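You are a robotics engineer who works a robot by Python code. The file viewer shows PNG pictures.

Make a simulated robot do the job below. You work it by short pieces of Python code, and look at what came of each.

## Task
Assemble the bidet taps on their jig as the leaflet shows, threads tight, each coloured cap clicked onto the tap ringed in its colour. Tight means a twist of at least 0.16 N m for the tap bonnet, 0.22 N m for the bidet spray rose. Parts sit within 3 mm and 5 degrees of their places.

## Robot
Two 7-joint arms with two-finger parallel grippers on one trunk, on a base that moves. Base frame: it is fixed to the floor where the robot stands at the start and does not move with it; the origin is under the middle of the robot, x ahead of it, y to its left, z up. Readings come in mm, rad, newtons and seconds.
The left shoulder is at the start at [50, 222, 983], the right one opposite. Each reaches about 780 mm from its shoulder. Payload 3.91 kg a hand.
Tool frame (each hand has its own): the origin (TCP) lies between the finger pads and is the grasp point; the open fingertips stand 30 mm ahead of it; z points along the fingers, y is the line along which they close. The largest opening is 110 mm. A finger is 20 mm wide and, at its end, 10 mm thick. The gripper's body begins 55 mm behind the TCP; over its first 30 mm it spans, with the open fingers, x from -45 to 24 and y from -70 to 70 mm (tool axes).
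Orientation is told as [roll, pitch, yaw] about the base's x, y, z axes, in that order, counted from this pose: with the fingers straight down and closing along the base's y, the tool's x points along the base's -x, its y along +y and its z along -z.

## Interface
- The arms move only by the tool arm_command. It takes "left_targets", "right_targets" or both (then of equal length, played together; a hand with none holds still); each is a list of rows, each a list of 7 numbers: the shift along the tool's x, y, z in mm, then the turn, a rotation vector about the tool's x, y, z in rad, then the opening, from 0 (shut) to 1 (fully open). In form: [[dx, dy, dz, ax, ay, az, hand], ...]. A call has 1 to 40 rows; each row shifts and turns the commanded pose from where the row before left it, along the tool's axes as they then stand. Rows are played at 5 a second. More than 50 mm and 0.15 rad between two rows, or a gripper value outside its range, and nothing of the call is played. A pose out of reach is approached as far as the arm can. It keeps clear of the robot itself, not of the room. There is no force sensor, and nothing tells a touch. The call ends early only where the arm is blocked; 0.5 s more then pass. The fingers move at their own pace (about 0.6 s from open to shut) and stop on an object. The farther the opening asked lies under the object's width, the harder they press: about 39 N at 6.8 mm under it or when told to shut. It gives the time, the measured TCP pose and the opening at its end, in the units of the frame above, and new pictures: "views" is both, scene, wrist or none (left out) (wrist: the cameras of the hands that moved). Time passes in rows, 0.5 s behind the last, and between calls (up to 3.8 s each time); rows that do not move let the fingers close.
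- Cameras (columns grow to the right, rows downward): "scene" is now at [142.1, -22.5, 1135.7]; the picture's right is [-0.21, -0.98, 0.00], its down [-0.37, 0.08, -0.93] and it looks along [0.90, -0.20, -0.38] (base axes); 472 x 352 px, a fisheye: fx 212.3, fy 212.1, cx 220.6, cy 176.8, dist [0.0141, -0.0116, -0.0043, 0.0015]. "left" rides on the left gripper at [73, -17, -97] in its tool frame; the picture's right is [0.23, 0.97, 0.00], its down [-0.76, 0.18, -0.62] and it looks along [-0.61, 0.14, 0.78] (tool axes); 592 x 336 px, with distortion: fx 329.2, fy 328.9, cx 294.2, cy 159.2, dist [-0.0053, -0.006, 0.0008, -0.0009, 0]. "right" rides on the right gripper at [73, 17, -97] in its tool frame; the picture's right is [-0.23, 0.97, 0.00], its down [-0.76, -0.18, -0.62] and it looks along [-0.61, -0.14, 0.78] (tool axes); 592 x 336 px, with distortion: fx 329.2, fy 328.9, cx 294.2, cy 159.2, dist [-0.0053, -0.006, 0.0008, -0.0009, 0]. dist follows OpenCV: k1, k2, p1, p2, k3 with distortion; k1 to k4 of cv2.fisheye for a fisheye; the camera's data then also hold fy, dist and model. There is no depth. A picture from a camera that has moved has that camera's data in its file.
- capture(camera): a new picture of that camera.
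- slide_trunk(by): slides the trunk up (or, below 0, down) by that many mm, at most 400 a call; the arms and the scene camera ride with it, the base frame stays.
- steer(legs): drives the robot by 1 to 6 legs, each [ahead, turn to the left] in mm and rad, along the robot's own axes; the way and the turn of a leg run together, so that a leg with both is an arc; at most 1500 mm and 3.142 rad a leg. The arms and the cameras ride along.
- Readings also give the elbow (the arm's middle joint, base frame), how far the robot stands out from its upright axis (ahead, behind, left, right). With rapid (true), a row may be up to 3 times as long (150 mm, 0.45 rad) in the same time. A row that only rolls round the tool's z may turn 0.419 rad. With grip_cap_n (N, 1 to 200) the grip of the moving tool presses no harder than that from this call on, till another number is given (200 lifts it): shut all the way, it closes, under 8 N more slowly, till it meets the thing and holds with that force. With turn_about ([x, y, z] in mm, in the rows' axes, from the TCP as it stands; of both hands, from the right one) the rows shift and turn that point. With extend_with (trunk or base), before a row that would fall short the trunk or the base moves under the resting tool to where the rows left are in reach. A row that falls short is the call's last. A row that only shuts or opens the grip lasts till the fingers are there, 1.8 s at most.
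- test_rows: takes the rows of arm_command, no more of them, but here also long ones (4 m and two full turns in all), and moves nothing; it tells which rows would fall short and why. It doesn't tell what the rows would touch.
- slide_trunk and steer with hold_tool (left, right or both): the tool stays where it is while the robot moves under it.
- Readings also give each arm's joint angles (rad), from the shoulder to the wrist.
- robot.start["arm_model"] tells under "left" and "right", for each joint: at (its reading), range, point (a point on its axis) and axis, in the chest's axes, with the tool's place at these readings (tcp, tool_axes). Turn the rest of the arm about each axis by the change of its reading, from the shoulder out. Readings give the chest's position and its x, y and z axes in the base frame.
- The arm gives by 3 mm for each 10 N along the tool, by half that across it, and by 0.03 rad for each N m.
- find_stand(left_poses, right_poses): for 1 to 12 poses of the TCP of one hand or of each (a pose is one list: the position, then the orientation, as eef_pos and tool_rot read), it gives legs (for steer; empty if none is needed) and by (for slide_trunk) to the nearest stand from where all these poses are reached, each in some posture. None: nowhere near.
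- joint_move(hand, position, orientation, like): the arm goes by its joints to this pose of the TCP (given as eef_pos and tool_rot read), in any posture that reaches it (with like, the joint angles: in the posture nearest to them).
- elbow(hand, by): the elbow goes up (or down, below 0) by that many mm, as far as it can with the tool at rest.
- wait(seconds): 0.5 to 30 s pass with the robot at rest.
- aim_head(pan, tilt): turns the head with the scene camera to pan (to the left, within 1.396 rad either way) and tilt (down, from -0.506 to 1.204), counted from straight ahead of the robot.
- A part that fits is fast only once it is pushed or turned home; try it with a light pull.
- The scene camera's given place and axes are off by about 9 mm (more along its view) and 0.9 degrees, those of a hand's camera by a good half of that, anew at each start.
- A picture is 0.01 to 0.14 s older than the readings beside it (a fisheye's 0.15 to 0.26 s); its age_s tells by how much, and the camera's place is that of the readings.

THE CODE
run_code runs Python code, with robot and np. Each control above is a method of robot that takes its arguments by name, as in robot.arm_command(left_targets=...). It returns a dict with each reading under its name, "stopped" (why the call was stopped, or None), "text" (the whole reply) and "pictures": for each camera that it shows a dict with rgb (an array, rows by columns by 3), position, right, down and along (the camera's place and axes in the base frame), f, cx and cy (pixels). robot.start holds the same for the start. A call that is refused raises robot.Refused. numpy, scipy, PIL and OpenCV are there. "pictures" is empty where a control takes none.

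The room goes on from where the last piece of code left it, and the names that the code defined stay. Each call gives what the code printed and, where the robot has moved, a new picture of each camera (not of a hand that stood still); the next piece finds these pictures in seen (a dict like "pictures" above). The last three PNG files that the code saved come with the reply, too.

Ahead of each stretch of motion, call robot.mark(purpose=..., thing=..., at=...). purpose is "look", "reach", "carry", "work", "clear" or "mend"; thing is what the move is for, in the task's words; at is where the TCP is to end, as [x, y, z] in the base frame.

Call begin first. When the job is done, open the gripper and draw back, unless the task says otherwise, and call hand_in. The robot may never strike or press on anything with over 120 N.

Request:
begin()

```text
The code runs in /workdir/runs/start0.
clock: 0.0
left_eef_pos: [458.0, 51.5, 1116.8]
left_tool_rot: [0.0, 0.001, -0.001]
left_width: 110.0
left_joint angles: [2.274, 0.112, -1.642, 0.874, -1.009, 2.011, -2.276]
left_elbow: [282.4, 236.4, 1172.2]
right_eef_pos: [392.7, -280.9, 1146.0]
right_tool_rot: [0.001, 0.0, 0.001]
right_width: 110.0
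right_joint angles: [-0.326, 2.555, 0.75, 1.265, -0.698, 1.932, -2.728]
right_elbow: [145.4, -373.4, 1221.8]
trunk travel left (down, up): [-225.0, 257.0]
robot x, y, heading: [3.1, 2.2, -0.002]
stands out: [505.0, 293.0, 301.0, 448.0]
chest position: [0.1, 0.1, 982.5]
chest axes: [[1.0, 0.0, 0.0], [0.0, 1.0, 0.0], [0.0, 0.0, 1.0]]
head pan, tilt: [-0.216, 0.387]
at 0 s; pictures: scene, right, left
```

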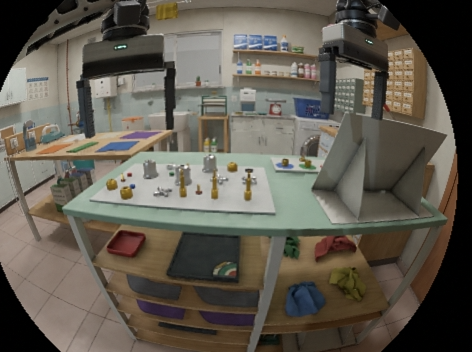

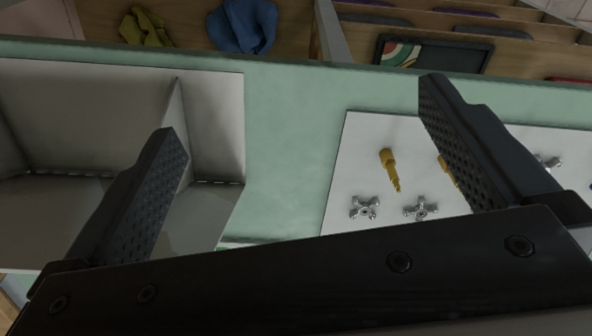

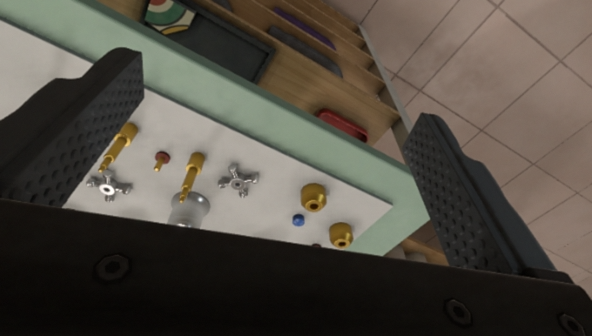

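```python
import cv2, json
from PIL import Image
print(robot.start.keys())
print(robot.start['text'] if 'text' in robot.start else '')
for k,v in robot.start['pictures'].items():
    print(k,{a:(b if a!='rgb' else b.shape) for a,b in v.items()})
print(robot.start['arm_model'])
def up(rgb,name,s=3,box=None):
    im=Image.fromarray(np.asarray(rgb).astype(np.uint8))
    if box: im=im.crop(box)
    im=im.resize((int(im.width*s),int(im.height*s)),Image.LANCZOS); im.save(name)
p=robot.start['pictures']
up(p['scene']['rgb'],'s0.png',3)
up(p['scene']['rgb'],'s1.png',6,(70,130,340,230))
```

```text
dict_keys(['stopped', 'text', 'clock', 'left_eef_pos', 'left_tool_rot', 'left_width', 'left_joint angles', 'left_elbow', 'right_eef_pos', 'right_tool_rot', 'right_width', 'right_joint angles', 'right_elbow', 'trunk travel left (down, up)', 'robot x, y, heading', 'stands out', 'chest position', 'chest axes', 'head pan, tilt', 'pictures', 'arm_model'])
clock: 0.0
left_eef_pos: [458.0, 51.5, 1116.8]
left_tool_rot: [0.0, 0.001, -0.001]
left_width: 110.0
left_joint angles: [2.274, 0.112, -1.642, 0.874, -1.009, 2.011, -2.276]
left_elbow: [282.4, 236.4, 1172.2]
right_eef_pos: [392.7, -280.9, 1146.0]
right_tool_rot: [0.001, 0.0, 0.001]
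right_width: 110.0
right_joint angles: [-0.326, 2.555, 0.75, 1.265, -0.698, 1.932, -2.728]
right_elbow: [145.4, -373.4, 1221.8]
trunk travel left (down, up): [-225.0, 257.0]
robot x, y, heading: [3.1, 2.2, -0.002]
stands out: [505.0, 293.0, 301.0, 448.0]
chest position: [0.1, 0.1, 982.5]
chest axes: [[1.0, 0.0, 0.0], [0.0, 1.0, 0.0], [0.0, 0.0, 1.0]]
head pan, tilt: [-0.216, 0.387]
scene {'position': array([ 142.1,  -22.5, 1135.7]), 'right': array([-0.215 , -0.9766,  0.    ]), 'down': array([-0.3695,  0.0814, -0.9257]), 'along': array([ 0.904 , -0.1991, -0.3784]), 'f': 212.3, 'cx': 220.6, 'cy': 176.8, 'fy': 212.1, 'dist': array([ 0.0141, -0.0116, -0.0043,  0.0015]), 'model': 'fisheye', 'age_s': 0.234, 'rgb': (352, 472, 3)}
right {'position': array([ 320.3, -263.1, 1245.2]), 'right': array([ 2.263e-01,  9.741e-01, -1.000e-04]), 'down': array([ 0.7628, -0.1772,  0.6219]), 'along': array([ 0.6057, -0.1408, -0.7832]), 'f': 329.2, 'cx': 294.2, 'cy': 159.2, 'fy': 328.9, 'dist': array([-0.0053, -0.006 ,  0.0008, -0.0009,  0.    ]), 'model': 'radial', 'age_s': 0.108, 'rgb': (336, 592, 3)}
left {'position': array([ 383.8,   35. , 1212.8]), 'right': array([-2.265e-01,  9.740e-01,  5.000e-04]), 'down': array([0.7615, 0.1768, 0.6236]), 'along': array([ 0.6074,  0.1417, -0.7817]), 'f': 329.2, 'cx': 294.2, 'cy': 159.2, 'fy': 328.9, 'dist': array([-0.0053, -0.006 ,  0.0008, -0.0009,  0.    ]), 'model': 'radial', 'age_s': 0.117, 'rgb': (336, 592, 3)}
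{'left': {'at': [2.27381, 0.11135, -1.64201, 0.87458, -1.0095, 2.00992, -2.27556], 'range': [[-1.15192, 2.96706], [-0.40143, 2.56563], [-2.56563, 2.56563], [0.03491, 2.51327], [-2.86234, 2.86234], [-2.00713, 2.00713], [-3.00197, 3.00197]], 'point': [[50.0, 157.8, 0.0], [50.0, 222.2, 0.0], [117.7, 232.2, 57.4], [278.2, 235.5, 191.6], [342.2, 186.4, 240.4], [457.1, 51.4, 323.7], [457.1, 51.4, 268.7]], 'axis': [[0.0, -1.0, 0.0], [-0.6466, 0.0, 0.7629], [-0.7581, -0.1112, -0.6425], [0.6389, 0.0708, -0.7661], [-0.5864, 0.6893, -0.4254], [0.7616, 0.648, 0.0002], [-0.0003, 0.0001, 1.0]], 'slides': [False, False, False, False, False, False, False], 'tcp': [457.1, 51.4, 133.7], 'tool_axes': [[-1.0, -0.0002, -0.0003], [-0.0002, 1.0, -0.0001], [0.0003, -0.0001, -1.0]]}, 'right': {'at': [-0.32655, 2.55569, 0.75049, 1.26589, -0.69883, 1.93225, -2.7276], 'range': [[-1.15192, 2.96706], [-0.40143, 2.56563], [-2.56563, 2.56563], [0.03491, 2.51327], [-2.86234, 2.86234], [-2.00713, 2.00713], [-3.00197, 3.00197]], 'point': [[50.0, -157.8, 0.0], [50.0, -222.2, 0.0], [73.9, -271.6, 70.5], [145.8, -375.4, 237.3], [225.0, -354.7, 284.2], [392.7, -281.1, 353.5], [392.7, -281.1, 298.5]], 'axis': [[0.0, -1.0, 0.0], [-0.9471, 0.0, 0.3208], [0.2673, -0.5529, 0.7892], [-0.5162, 0.6094, 0.6018], [0.8564, 0.3761, 0.3538], [-0.4021, 0.9156, 0.0001], [0.0, 0.0001, -1.0]], 'slides': [False, False, False, False, False, False, False], 'tcp': [392.7, -281.0, 163.5], 'tool_axes': [[-1.0, 0.0002, 0.0], [0.0002, 1.0, 0.0001], [0.0, 0.0001, -1.0]]}}
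at 0 s; pictures: s0.png, s1.png
```

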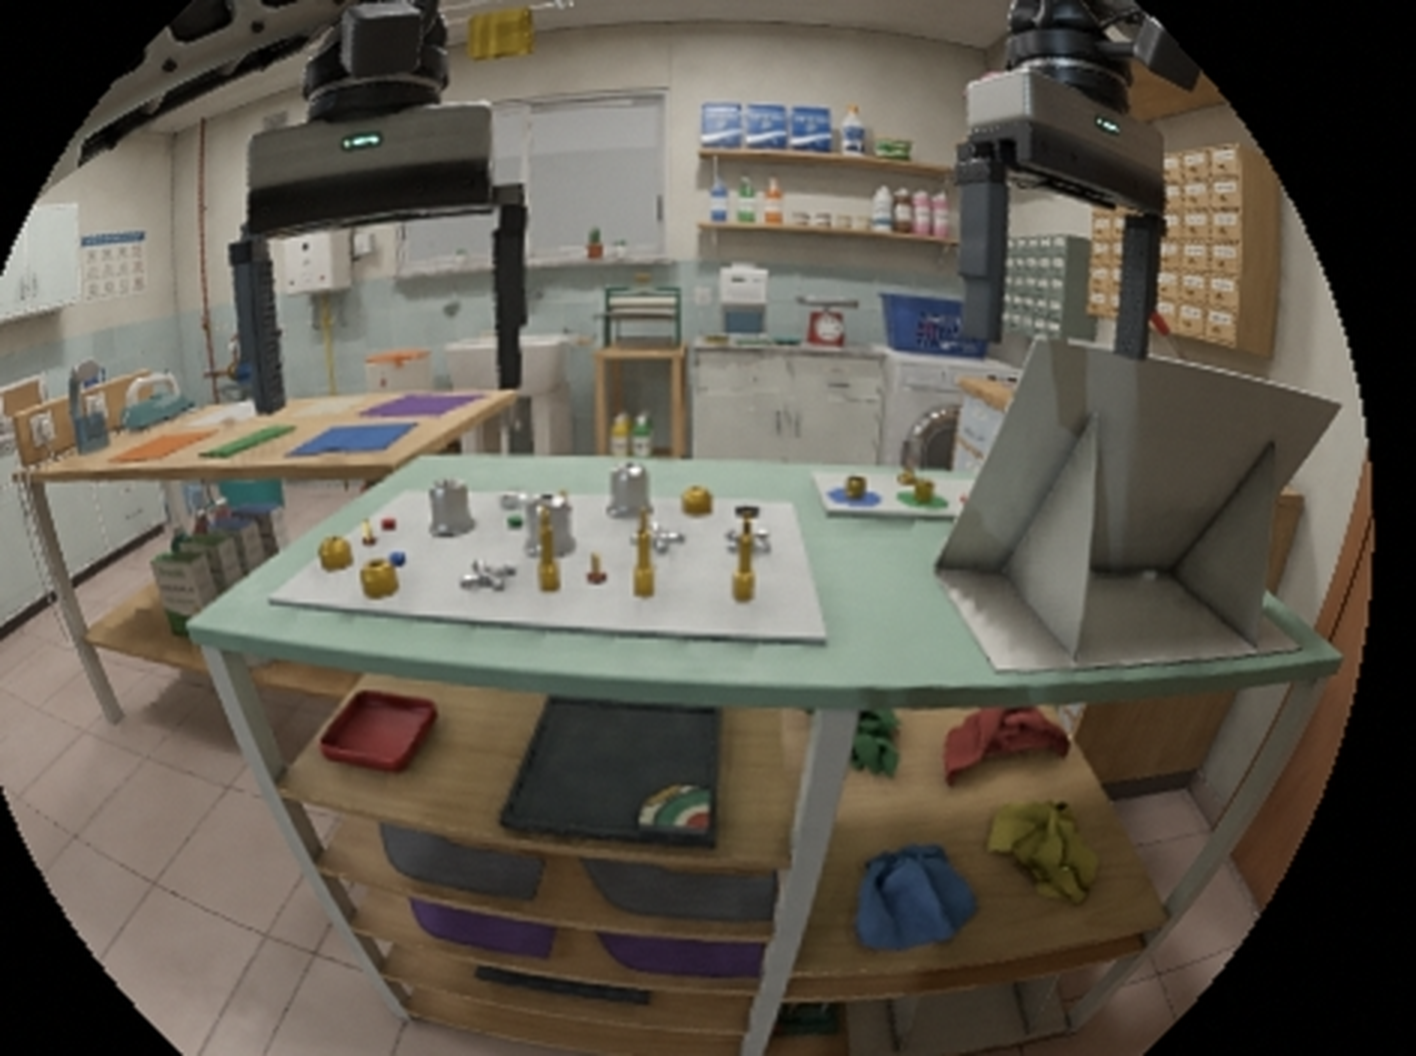

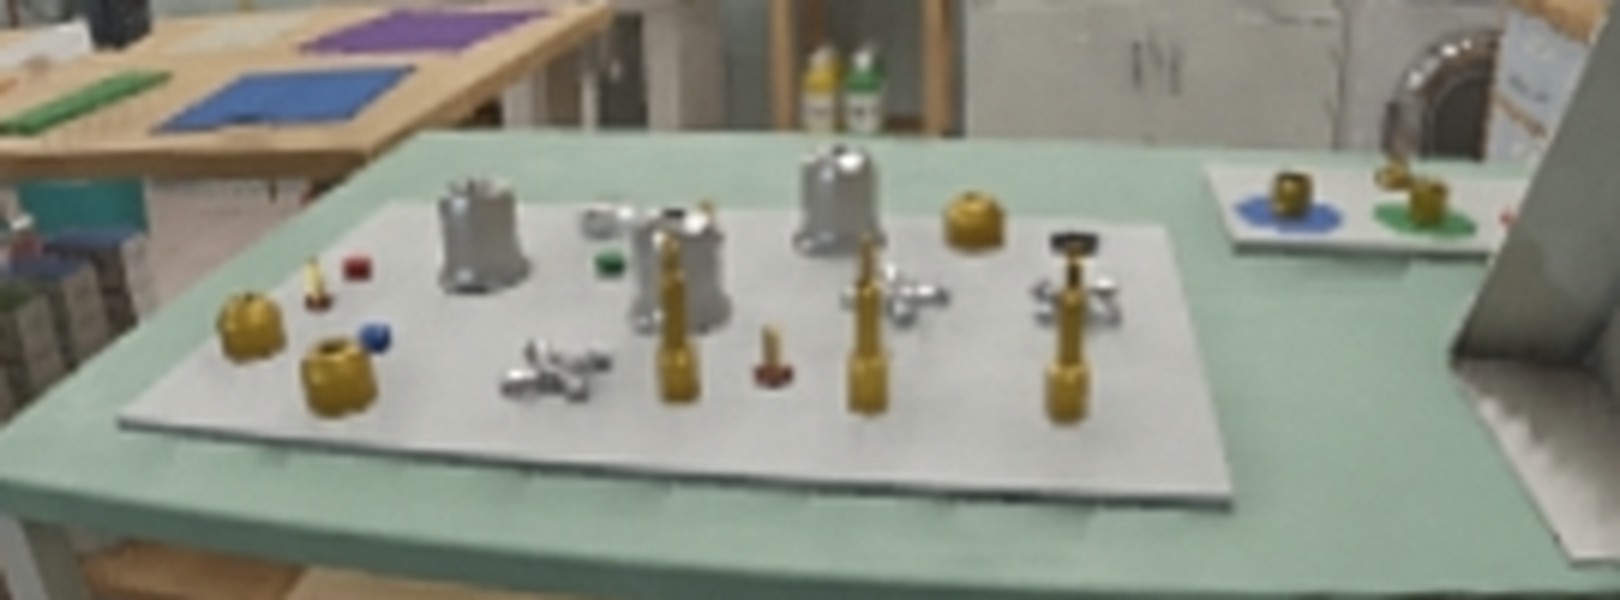

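```python
from scipy.spatial.transform import Rotation as Rot
from scipy.optimize import least_squares
def Kof(c): return np.array([[c['f'],0,c['cx']],[0,c['fy'],c['cy']],[0,0,1.]])
def Rof(c):
    R=np.array([c['right'],c['down'],c['along']],float).T
    U,_,Vt=np.linalg.svd(R); return U@Vt
def ray(c,uv):
    uv=np.array(uv,float).reshape(-1,1,2)
    if c['model']=='fisheye': n=cv2.fisheye.undistortPoints(uv,Kof(c),np.array(c['dist'],float))
    else: n=cv2.undistortPoints(uv,Kof(c),np.array(c['dist'],float))
    n=n.reshape(-1,2); d=np.c_[n,np.ones(len(n))]@Rof(c).T
    d/=np.linalg.norm(d,axis=1)[:,None]
    return d[0] if len(d)==1 else d
def proj(c,P):
    P=np.array(P,float).reshape(-1,3); Q=(P-c['position'])@Rof(c)
    if c['model']=='fisheye':
        r=np.hypot(Q[:,0],Q[:,1]); th=np.arctan2(r,Q[:,2]); k=c['dist']
        td=th*(1+k[0]*th**2+k[1]*th**4+k[2]*th**6+k[3]*th**8)
        s=td/np.maximum(r,1e-9)
        uv=np.c_[c['f']*Q[:,0]*s+c['cx'],c['fy']*Q[:,1]*s+c['cy']]
    else:
        uv=cv2.projectPoints(Q,np.zeros(3),np.zeros(3),Kof(c),np.array(c['dist'],float))[0].reshape(-1,2)
    return uv[0] if len(uv)==1 else uv
def onz(c,uv,z):
    d=ray(c,uv); o=np.array(c['position'])
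    if d.ndim==1: return o+d*(z-o[2])/d[2]
    return o+d*((z-o[2])/d[:,2])[:,None]
def tri(obs):
    A=np.zeros((3,3));b=np.zeros(3)
    for c,uv in obs:
        d=ray(c,uv);M=np.eye(3)-np.outer(d,d);A+=M;b+=M@c['position']
    P=np.linalg.solve(A,b)
    return P,[np.round(proj(c,P)-uv,1) for c,uv in obs]
np.set_printoptions(precision=3,suppress=True,linewidth=150)
S0,L0,R0=p['scene'],p['left'],p['right']
print('mat near right',tri([(S0,(825/3-.33,637/3-.33)),(R0,(347,111))]))
print('mat near left',tri([(S0,(272/3-.33,600/3-.33)),(L0,(393,205))]))
print('blue cap',tri([(S0,(70+375/6-.4,130+338/6-.4)),(L0,(298,220))]))
print('stand corner',tri([(S0,(997/3,669/3)),(R0,(244,73))]))
up(L0['rgb'],'l.png',2.5);up(R0['rgb'],'r.png',2.5)
```

```text
mat near right (array([ 549.655, -247.618,  860.523]), [array([-1.3, -1. ]), array([-2.5, -2.1])])
mat near left (array([713.714, 264.643, 857.529]), [array([-1.4, -0.2]), array([-3. , -0.6])])
blue cap (array([772.284, 130.446, 865.717]), [array([-0.4,  0.1]), array([-0.8, -0. ])])
stand corner (array([ 465.74 , -366.801,  857.672]), [array([-2.7, -1.4]), array([-5. , -4.1])])
at 0 s; pictures: l.png, r.png
```

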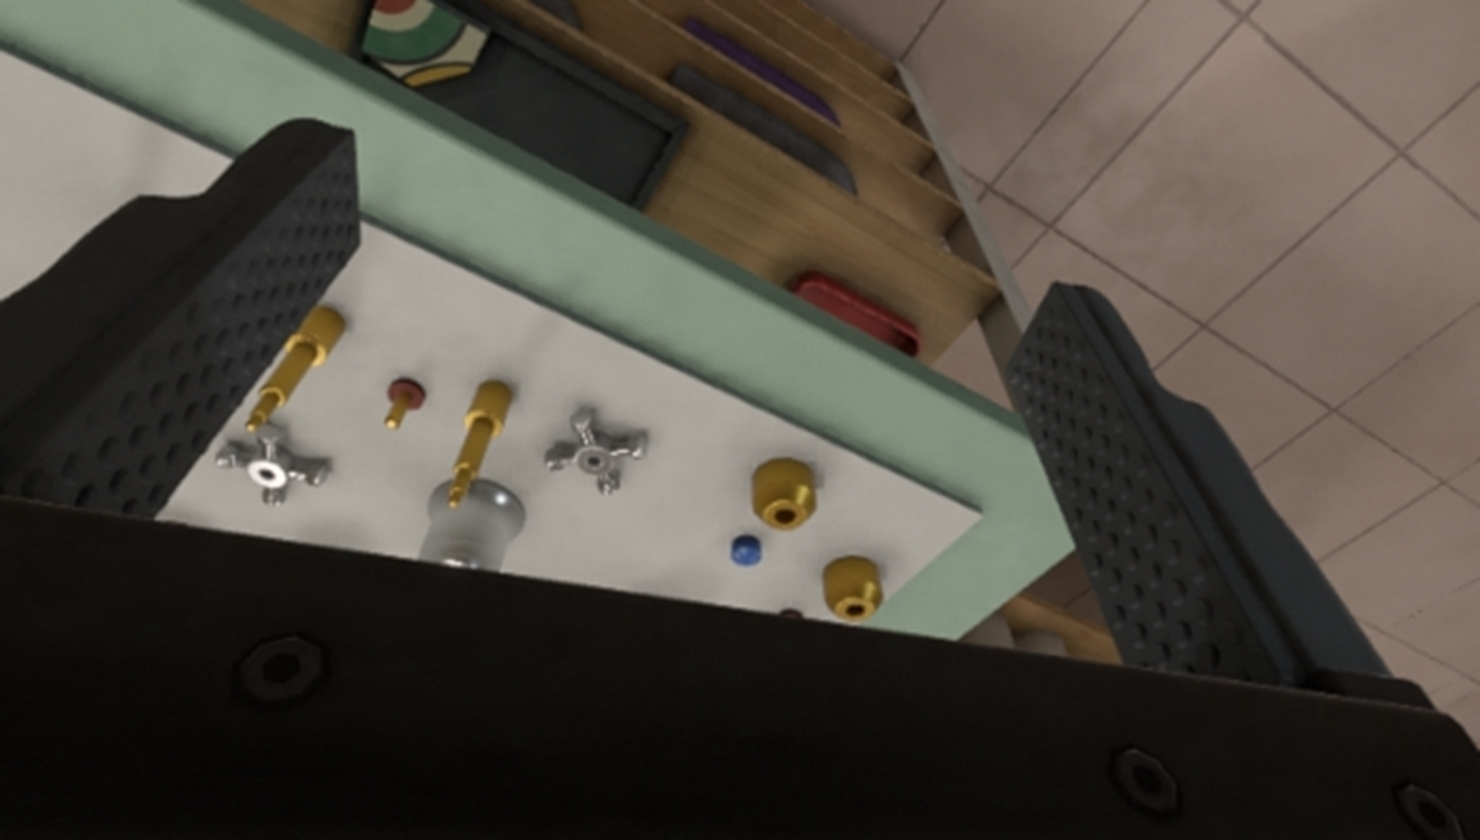

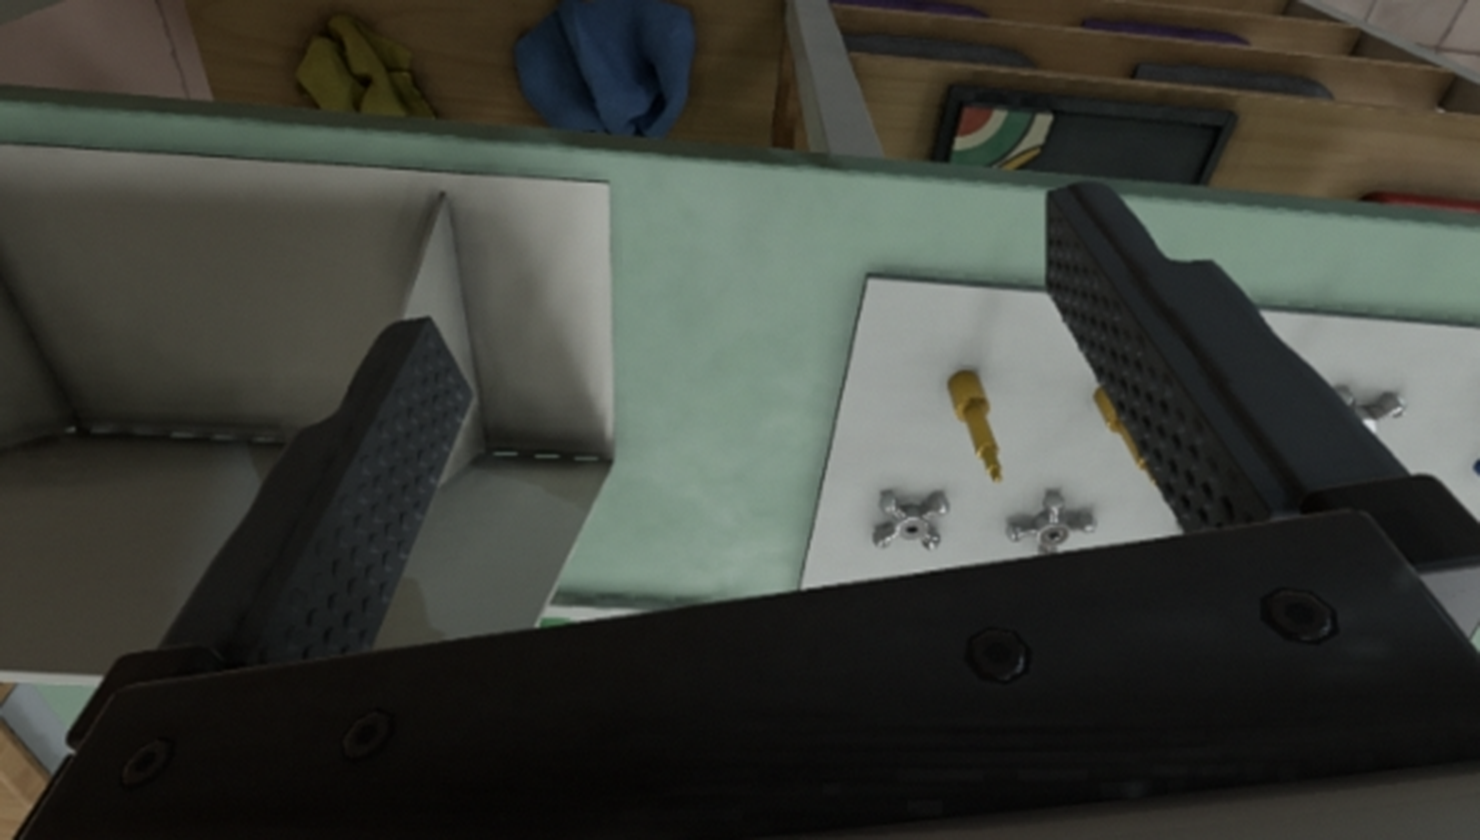

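```python
def topdown(c,z,xr,yr,res):
    xs=np.arange(xr[1],xr[0],-res);ys=np.arange(yr[1],yr[0],-res)
    X,Y=np.meshgrid(xs,ys,indexing='ij');P=np.c_[X.ravel(),Y.ravel(),np.full(X.size,z)]
    uv=proj(c,P).astype(np.float32)
    Q=(P-c['position'])@Rof(c)
    if c['model']!='fisheye': uv[(Q[:,2]<=0)|(np.hypot(Q[:,0],Q[:,1])>1.4*Q[:,2])]=-10
    im=cv2.remap(np.asarray(c['rgb']).astype(np.uint8),uv[:,0].reshape(X.shape),uv[:,1].reshape(X.shape),cv2.INTER_CUBIC)
    return im
def grid(im,xr,yr,res,step):
    im=im.copy()
    for x in np.arange(np.ceil(xr[0]/step)*step,xr[1],step):
        r=int((xr[1]-x)/res);cv2.line(im,(0,r),(im.shape[1],r),(255,255,0),1);cv2.putText(im,str(int(x)),(2,r-2),0,0.4,(255,0,0),1)
    for y in np.arange(np.ceil(yr[0]/step)*step,yr[1],step):
        r=int((yr[1]-y)/res);cv2.line(im,(r,0),(r,im.shape[0]),(255,255,0),1);cv2.putText(im,str(int(y)),(r+2,12),0,0.4,(255,0,0),1)
    return im
for n,uv in dict(nl=(190,625),fl=(420,457),nr=(1340,655),far_mid=(800,464),jig_nl=(826,508),jig_fl=(812,473),mat_fl=(405,490),mat_fr=(793,503),t2a=(515,392),t2b=(20,470),t2c=(390,465)).items():
    print(n,onz(S0,np.array(uv)/3-.33,856))
xr,yr=(200,2600),(-1200,2000)
Image.fromarray(grid(topdown(S0,856,xr,yr,2.5),xr,yr,2.5,200)).save('td.png')
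xr,yr=(-200,4000),(-2000,3000)
Image.fromarray(grid(topdown(S0,0,xr,yr,4),xr,yr,4,500)).save('fl.png')
```

```text
nl [670.804 343.108 856.   ]
fl [1238.581  171.639  856.   ]
nr [ 294.521 -825.312  856.   ]
far_mid [1042.672 -446.535  856.   ]
jig_nl [ 843.443 -395.234  856.   ]
jig_fl [ 992.888 -444.663  856.   ]
mat_fl [1050.034  167.202  856.   ]
mat_fr [ 870.379 -359.357  856.   ]
t2a [1865.134    5.382  856.   ]
t2b [1684.489 1576.041  856.   ]
t2c [1202.385  219.733  856.   ]
at 0 s; pictures: td.png, fl.png
```

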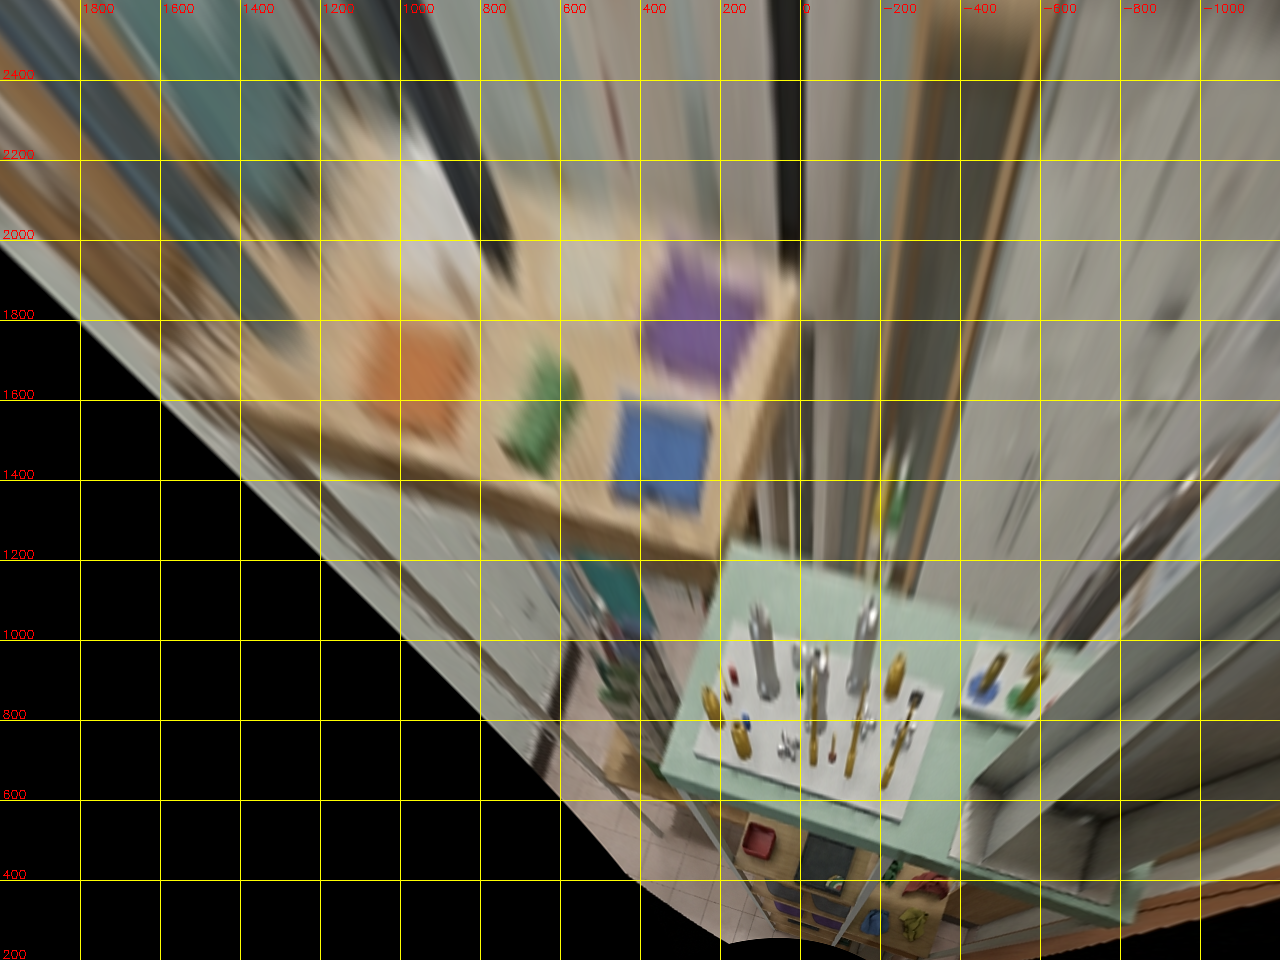

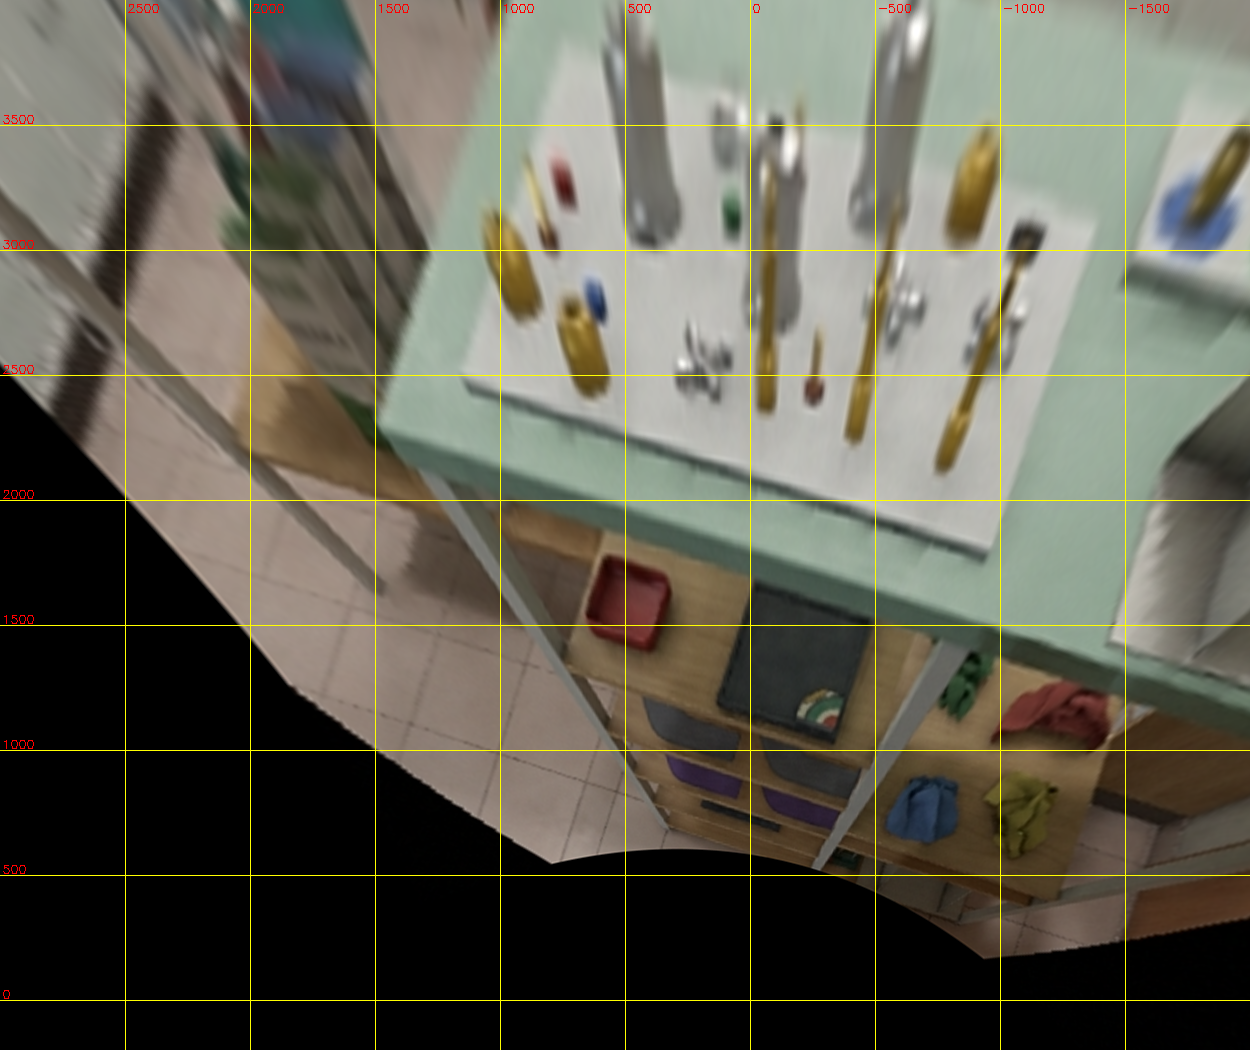

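```python
robot.mark(purpose='look',thing='the way round the table to the leaflet and jig',at=[392.7,-280.9,1146.0])
r=robot.aim_head(pan=-1.2,tilt=0.4); SR=r['pictures']['scene']; up(SR['rgb'],'sr.png',3)
print(r['text'])
```

```text
clock: 1.7
left_eef_pos: [458.0, 51.5, 1116.8]
left_tool_rot: [0.0, 0.001, -0.001]
left_width: 110.0
left_joint angles: [2.274, 0.112, -1.642, 0.874, -1.009, 2.011, -2.276]
left_elbow: [282.4, 236.4, 1172.2]
right_eef_pos: [392.7, -280.9, 1146.0]
right_tool_rot: [0.001, 0.0, 0.001]
right_width: 110.0
right_joint angles: [-0.326, 2.555, 0.75, 1.265, -0.698, 1.932, -2.728]
right_elbow: [145.4, -373.4, 1221.8]
trunk travel left (down, up): [-225.0, 257.0]
robot x, y, heading: [3.1, 2.2, -0.002]
stands out: [505.0, 293.0, 301.0, 448.0]
chest position: [0.1, 0.1, 982.5]
chest axes: [[1.0, 0.0, 0.0], [0.0, 1.0, 0.0], [0.0, 0.0, 1.0]]
head pan, tilt: [-1.201, 0.398]
at 2 s; pictures: scene, sr.png
```

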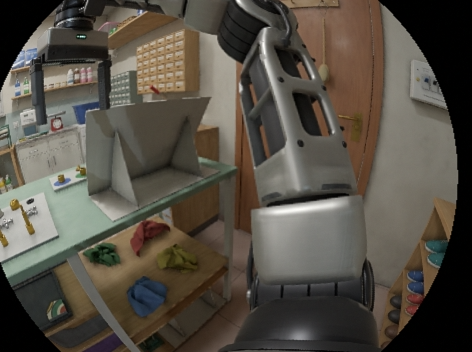

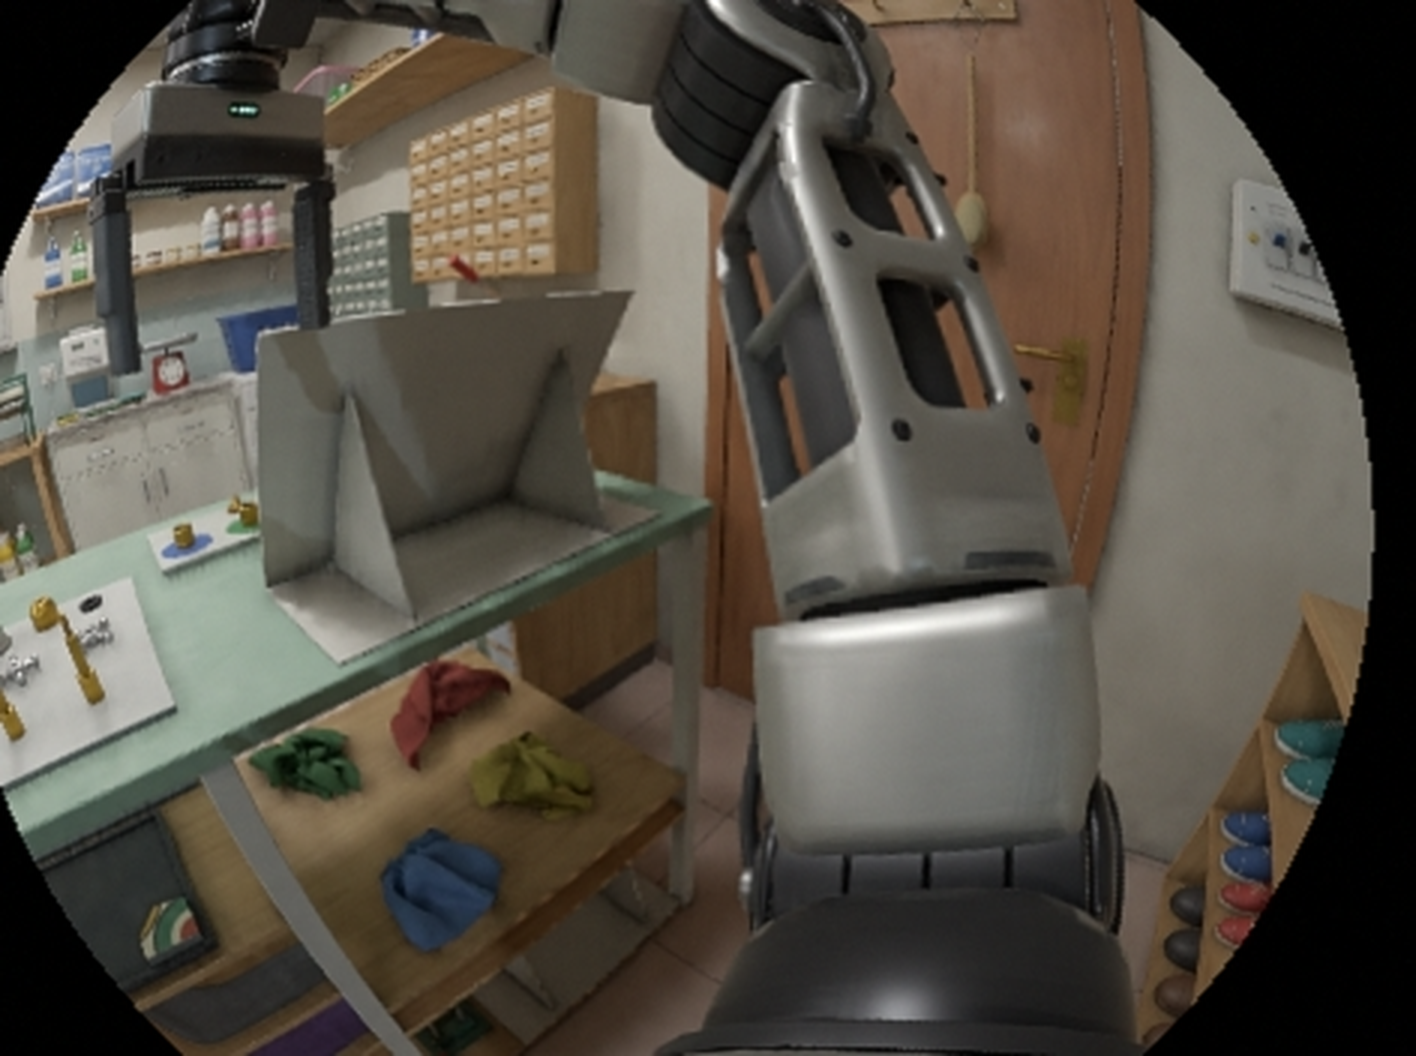

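```python
r=robot.aim_head(pan=0.85,tilt=0.4); SL=r['pictures']['scene']; up(SL['rgb'],'sl.png',3)
xr,yr=(-1500,3500),(-2500,3500)
a=topdown(SR,0,xr,yr,5);b=topdown(SL,0,xr,yr,5)
n=int(yr[1]/5);a[:,:n]=b[:,:n]
Image.fromarray(grid(a,xr,yr,5,500)).save('fl.png')
```

```text
at 4 s; pictures: scene, sl.png, fl.png
```

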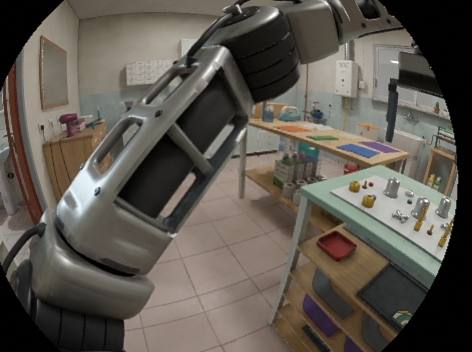

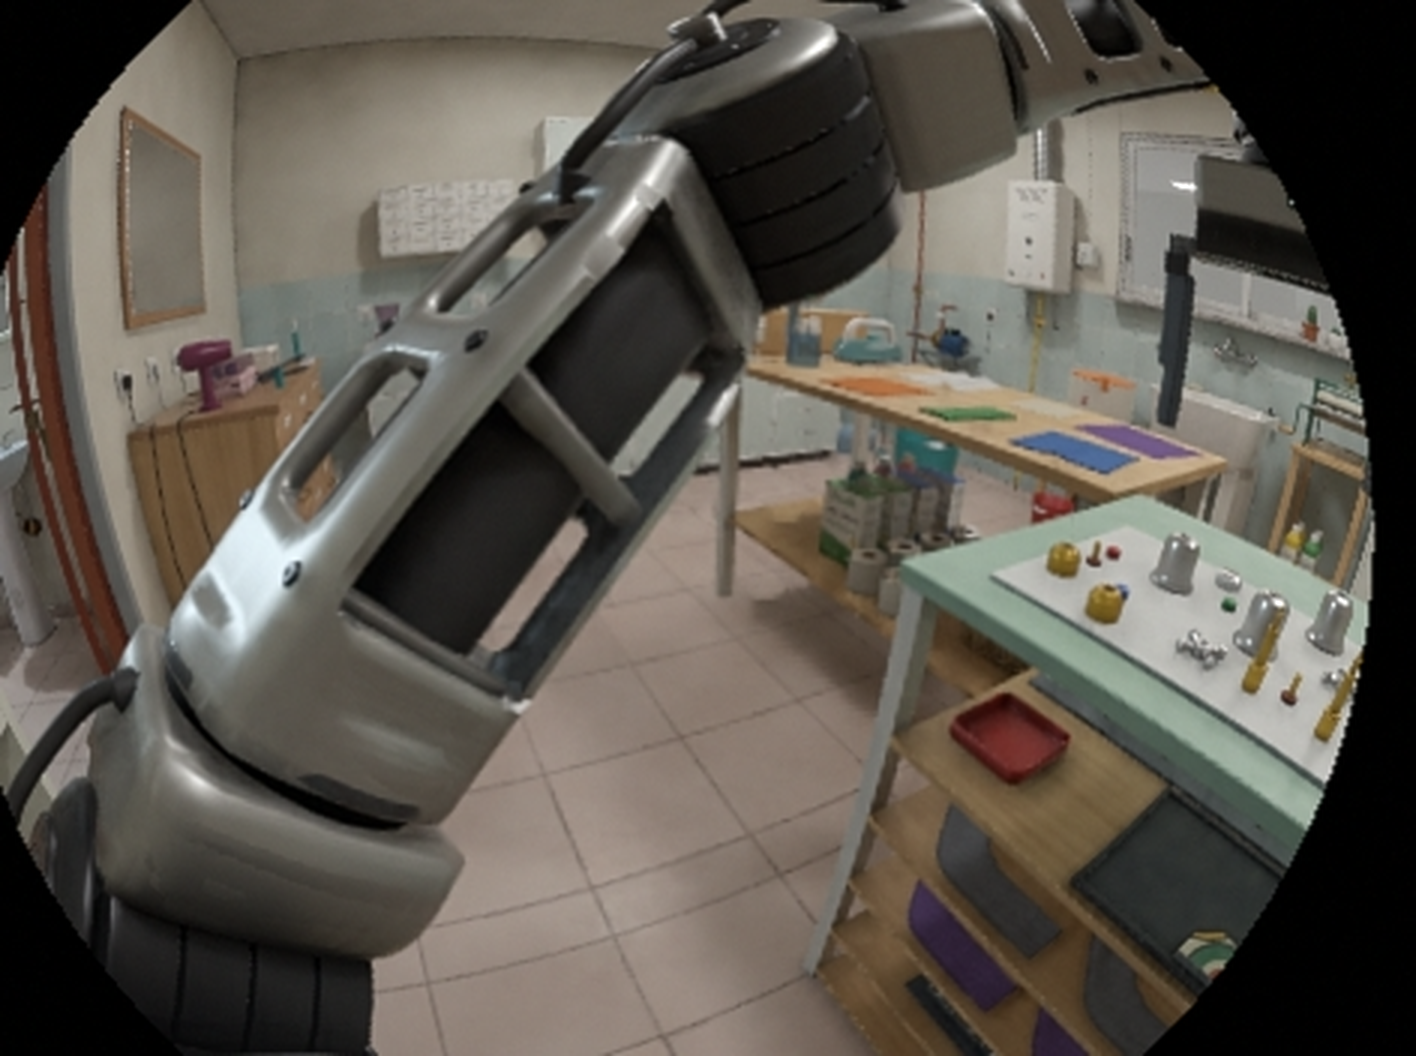

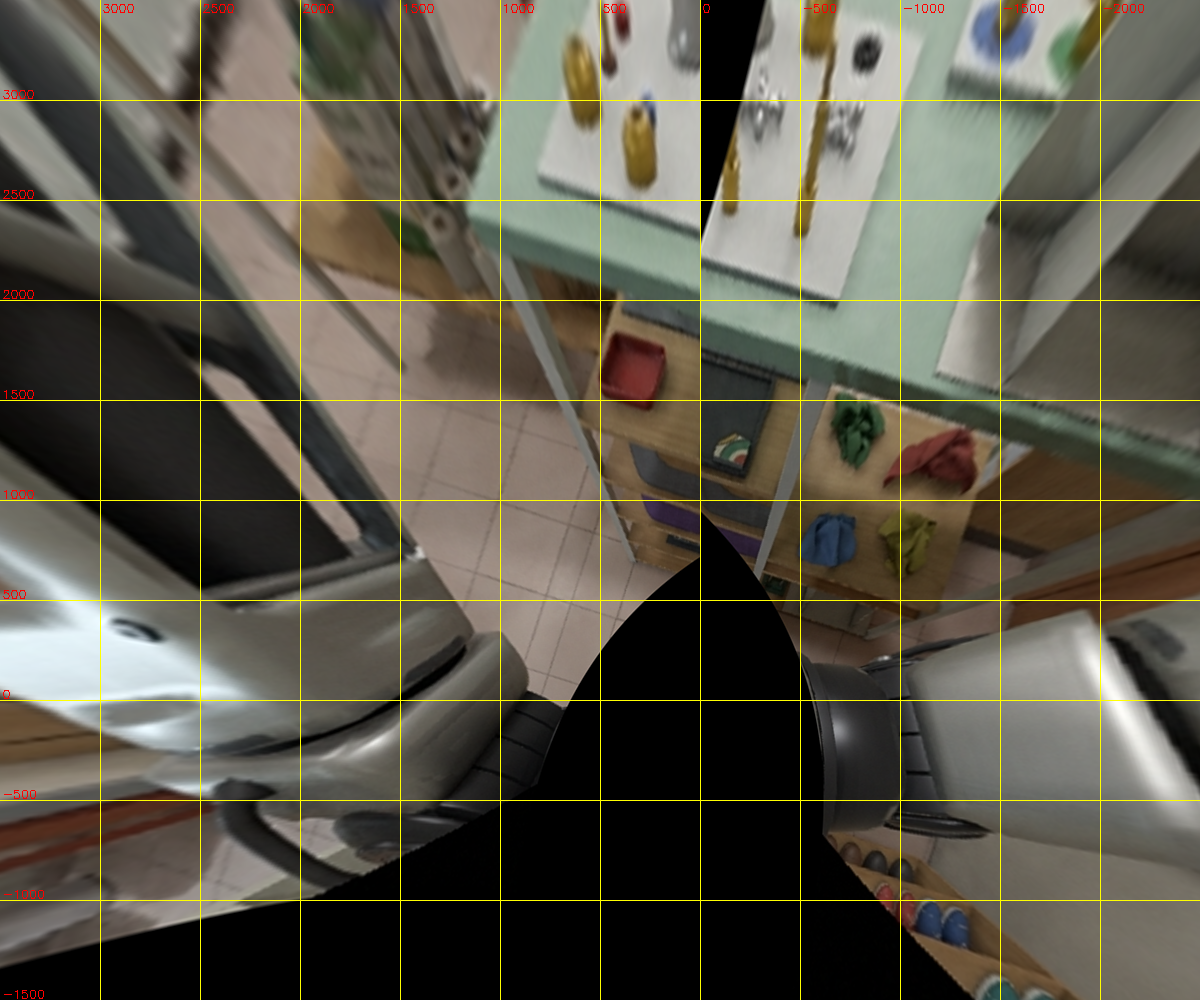

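```python
TH=-0.3116
U=np.array([np.cos(TH),np.sin(TH)]);V=np.array([-np.sin(TH),np.cos(TH)])
def uv2xy(u,v): return u*U+v*V
def xy2uv(p): return np.array([p[:2]@U,p[:2]@V])
def roommap(c,z,ur,vr,res,step=500):
    us=np.arange(ur[1],ur[0],-res);vs=np.arange(vr[1],vr[0],-res)
    A,B=np.meshgrid(us,vs,indexing='ij');P=np.c_[A.ravel()[:,None]*U+B.ravel()[:,None]*V,np.full(A.size,z)]
    uv=proj(c,P).astype(np.float32)
    Q=(P-c['position'])@Rof(c); uv[Q[:,2]<0]=-10
    im=cv2.remap(np.asarray(c['rgb']).astype(np.uint8),uv[:,0].reshape(A.shape),uv[:,1].reshape(A.shape),cv2.INTER_CUBIC)
    return grid(im,ur,vr,res,step)
def pose_uv(r):
    x,y,h=r['robot x, y, heading']; return xy2uv(np.array([x,y])),h-TH
robot.mark(purpose='reach',thing='the leaflet and jig side of the table',at=[520,1130,1146.0])
robot.aim_head(pan=-0.15,tilt=0.45)
r=robot.steer(legs=[[0,1.1],[700,0]])
print(r['text'],pose_uv(r))
c=r['pictures']['scene'];up(c['rgb'],'s.png',3)
Image.fromarray(roommap(c,0,(-1500,3500),(0,4500),5)).save('fl.png')
```

```text
clock: 12.4
left_eef_pos: [468.9, 1052.1, 1117.0]
left_tool_rot: [0.002, -0.001, 1.104]
left_width: 110.0
left_joint angles: [2.274, 0.11, -1.641, 0.874, -1.011, 2.011, -2.276]
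left_elbow: [223.0, 975.7, 1176.5]
right_eef_pos: [736.6, 845.9, 1147.5]
right_tool_rot: [0.001, 0.001, 1.104]
right_width: 110.0
right_joint angles: [-0.326, 2.555, 0.75, 1.265, -0.698, 1.932, -2.728]
right_elbow: [708.8, 582.7, 1219.8]
trunk travel left (down, up): [-225.0, 257.0]
robot x, y, heading: [311.8, 619.8, 1.107]
stands out: [505.0, 293.0, 300.0, 448.0]
chest position: [309.6, 620.5, 983.3]
chest axes: [[0.4488, 0.8936, 0.0002], [-0.8936, 0.4488, 0.0], [-0.0001, -0.0002, 1.0]]
head pan, tilt: [-0.15, 0.45] (array([106.766, 685.545]), 1.4186)
at 12 s; pictures: scene, right, left, s.png, fl.png
```

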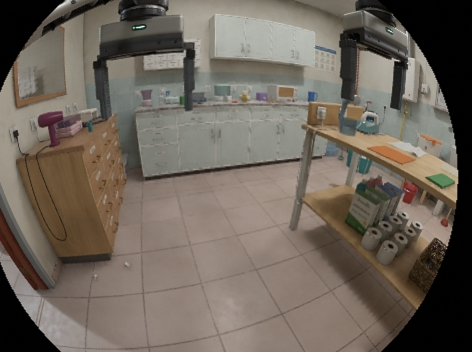

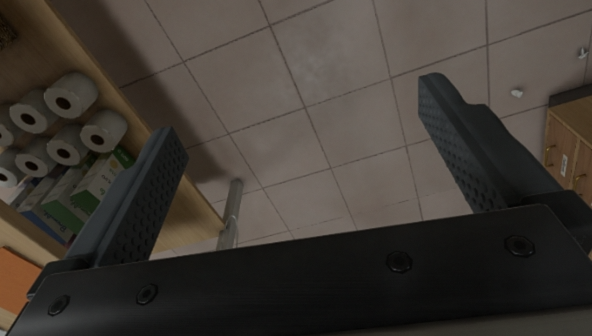

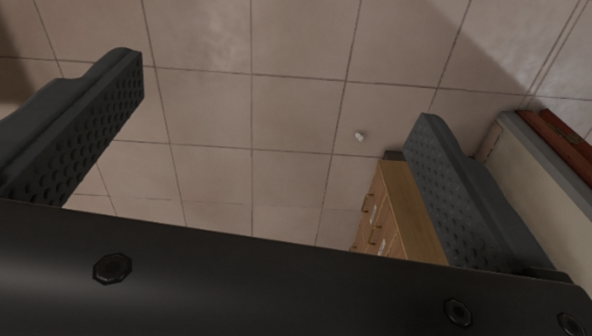

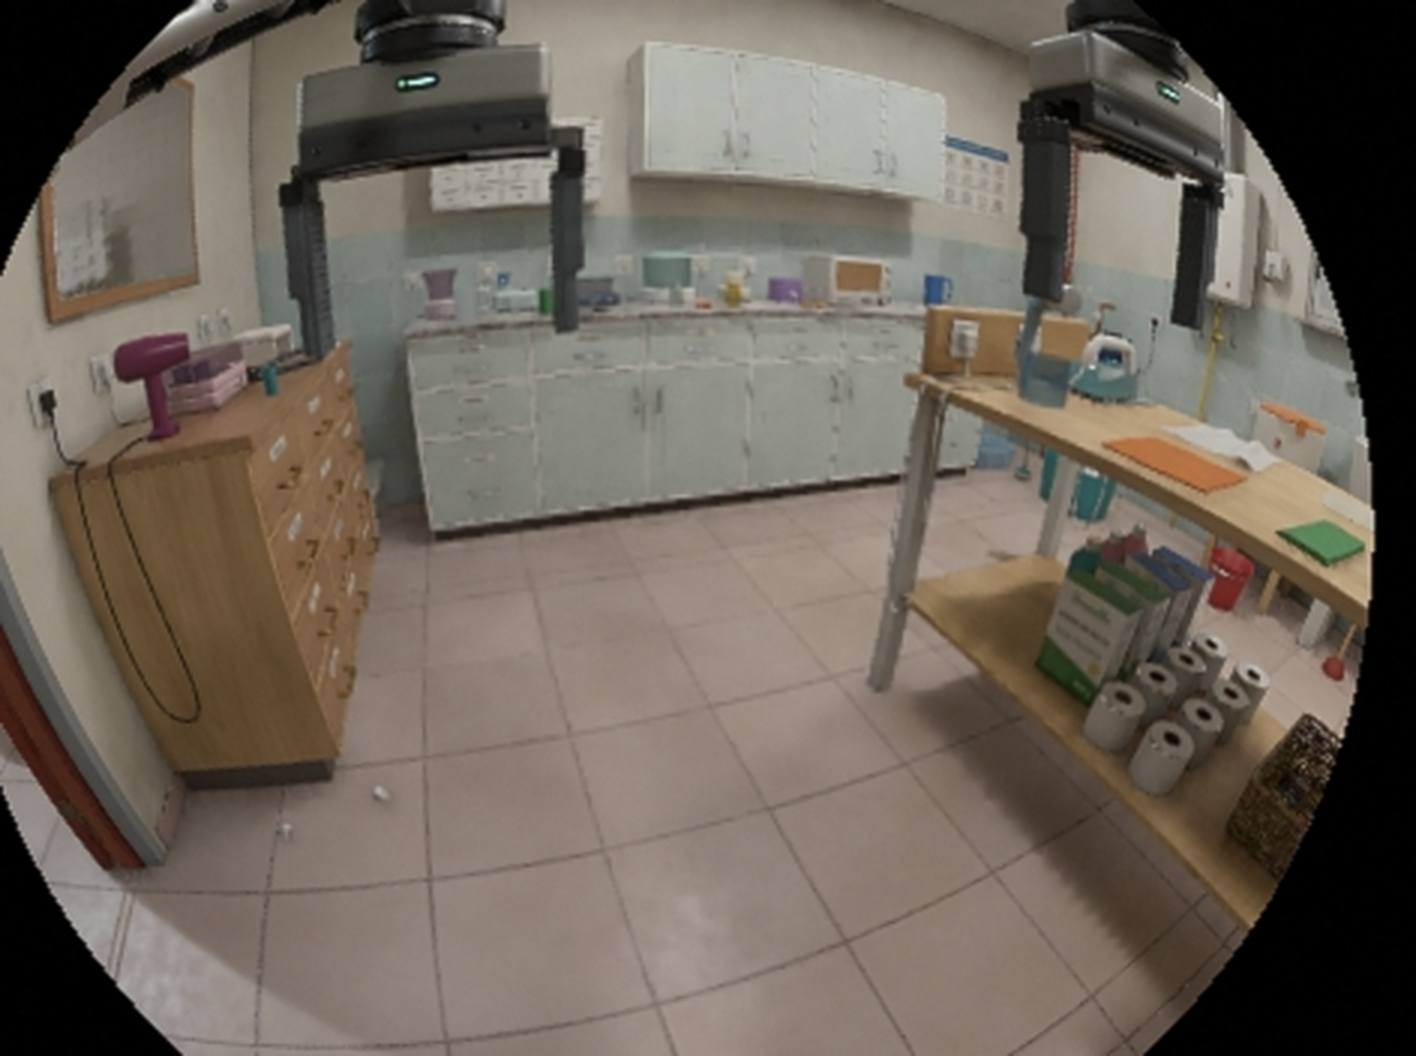

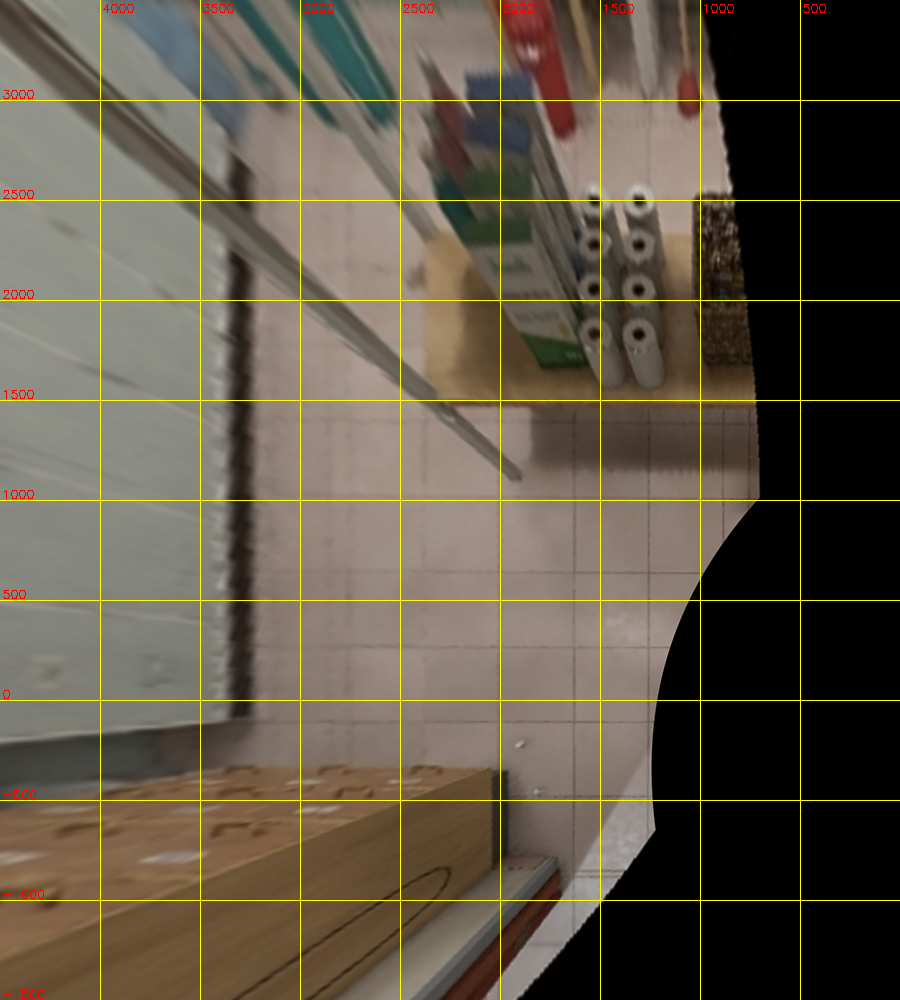

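```python
e=uv2xy(1500,2620)
robot.mark(purpose='reach',thing='the leaflet and jig side of the table',at=[e[0]+290,e[1]-390,1146.0])
robot.aim_head(pan=-0.6,tilt=0.45)
r=robot.steer(legs=[[1313,0],[750*1.4186,-1.4186],[450,0]])
print(r['stopped'],r['robot x, y, heading'],pose_uv(r))
c=r['pictures']['scene'];up(c['rgb'],'s.png',3)
Image.fromarray(roommap(c,0,(500,4000),(-1500,3500),5)).save('fl.png')
```

```text
None [2241.0, 1984.1, -0.321] (array([1524.794, 2575.604]), -0.00940000000000002)
at 27 s; pictures: scene, right, left, s.png, fl.png
```

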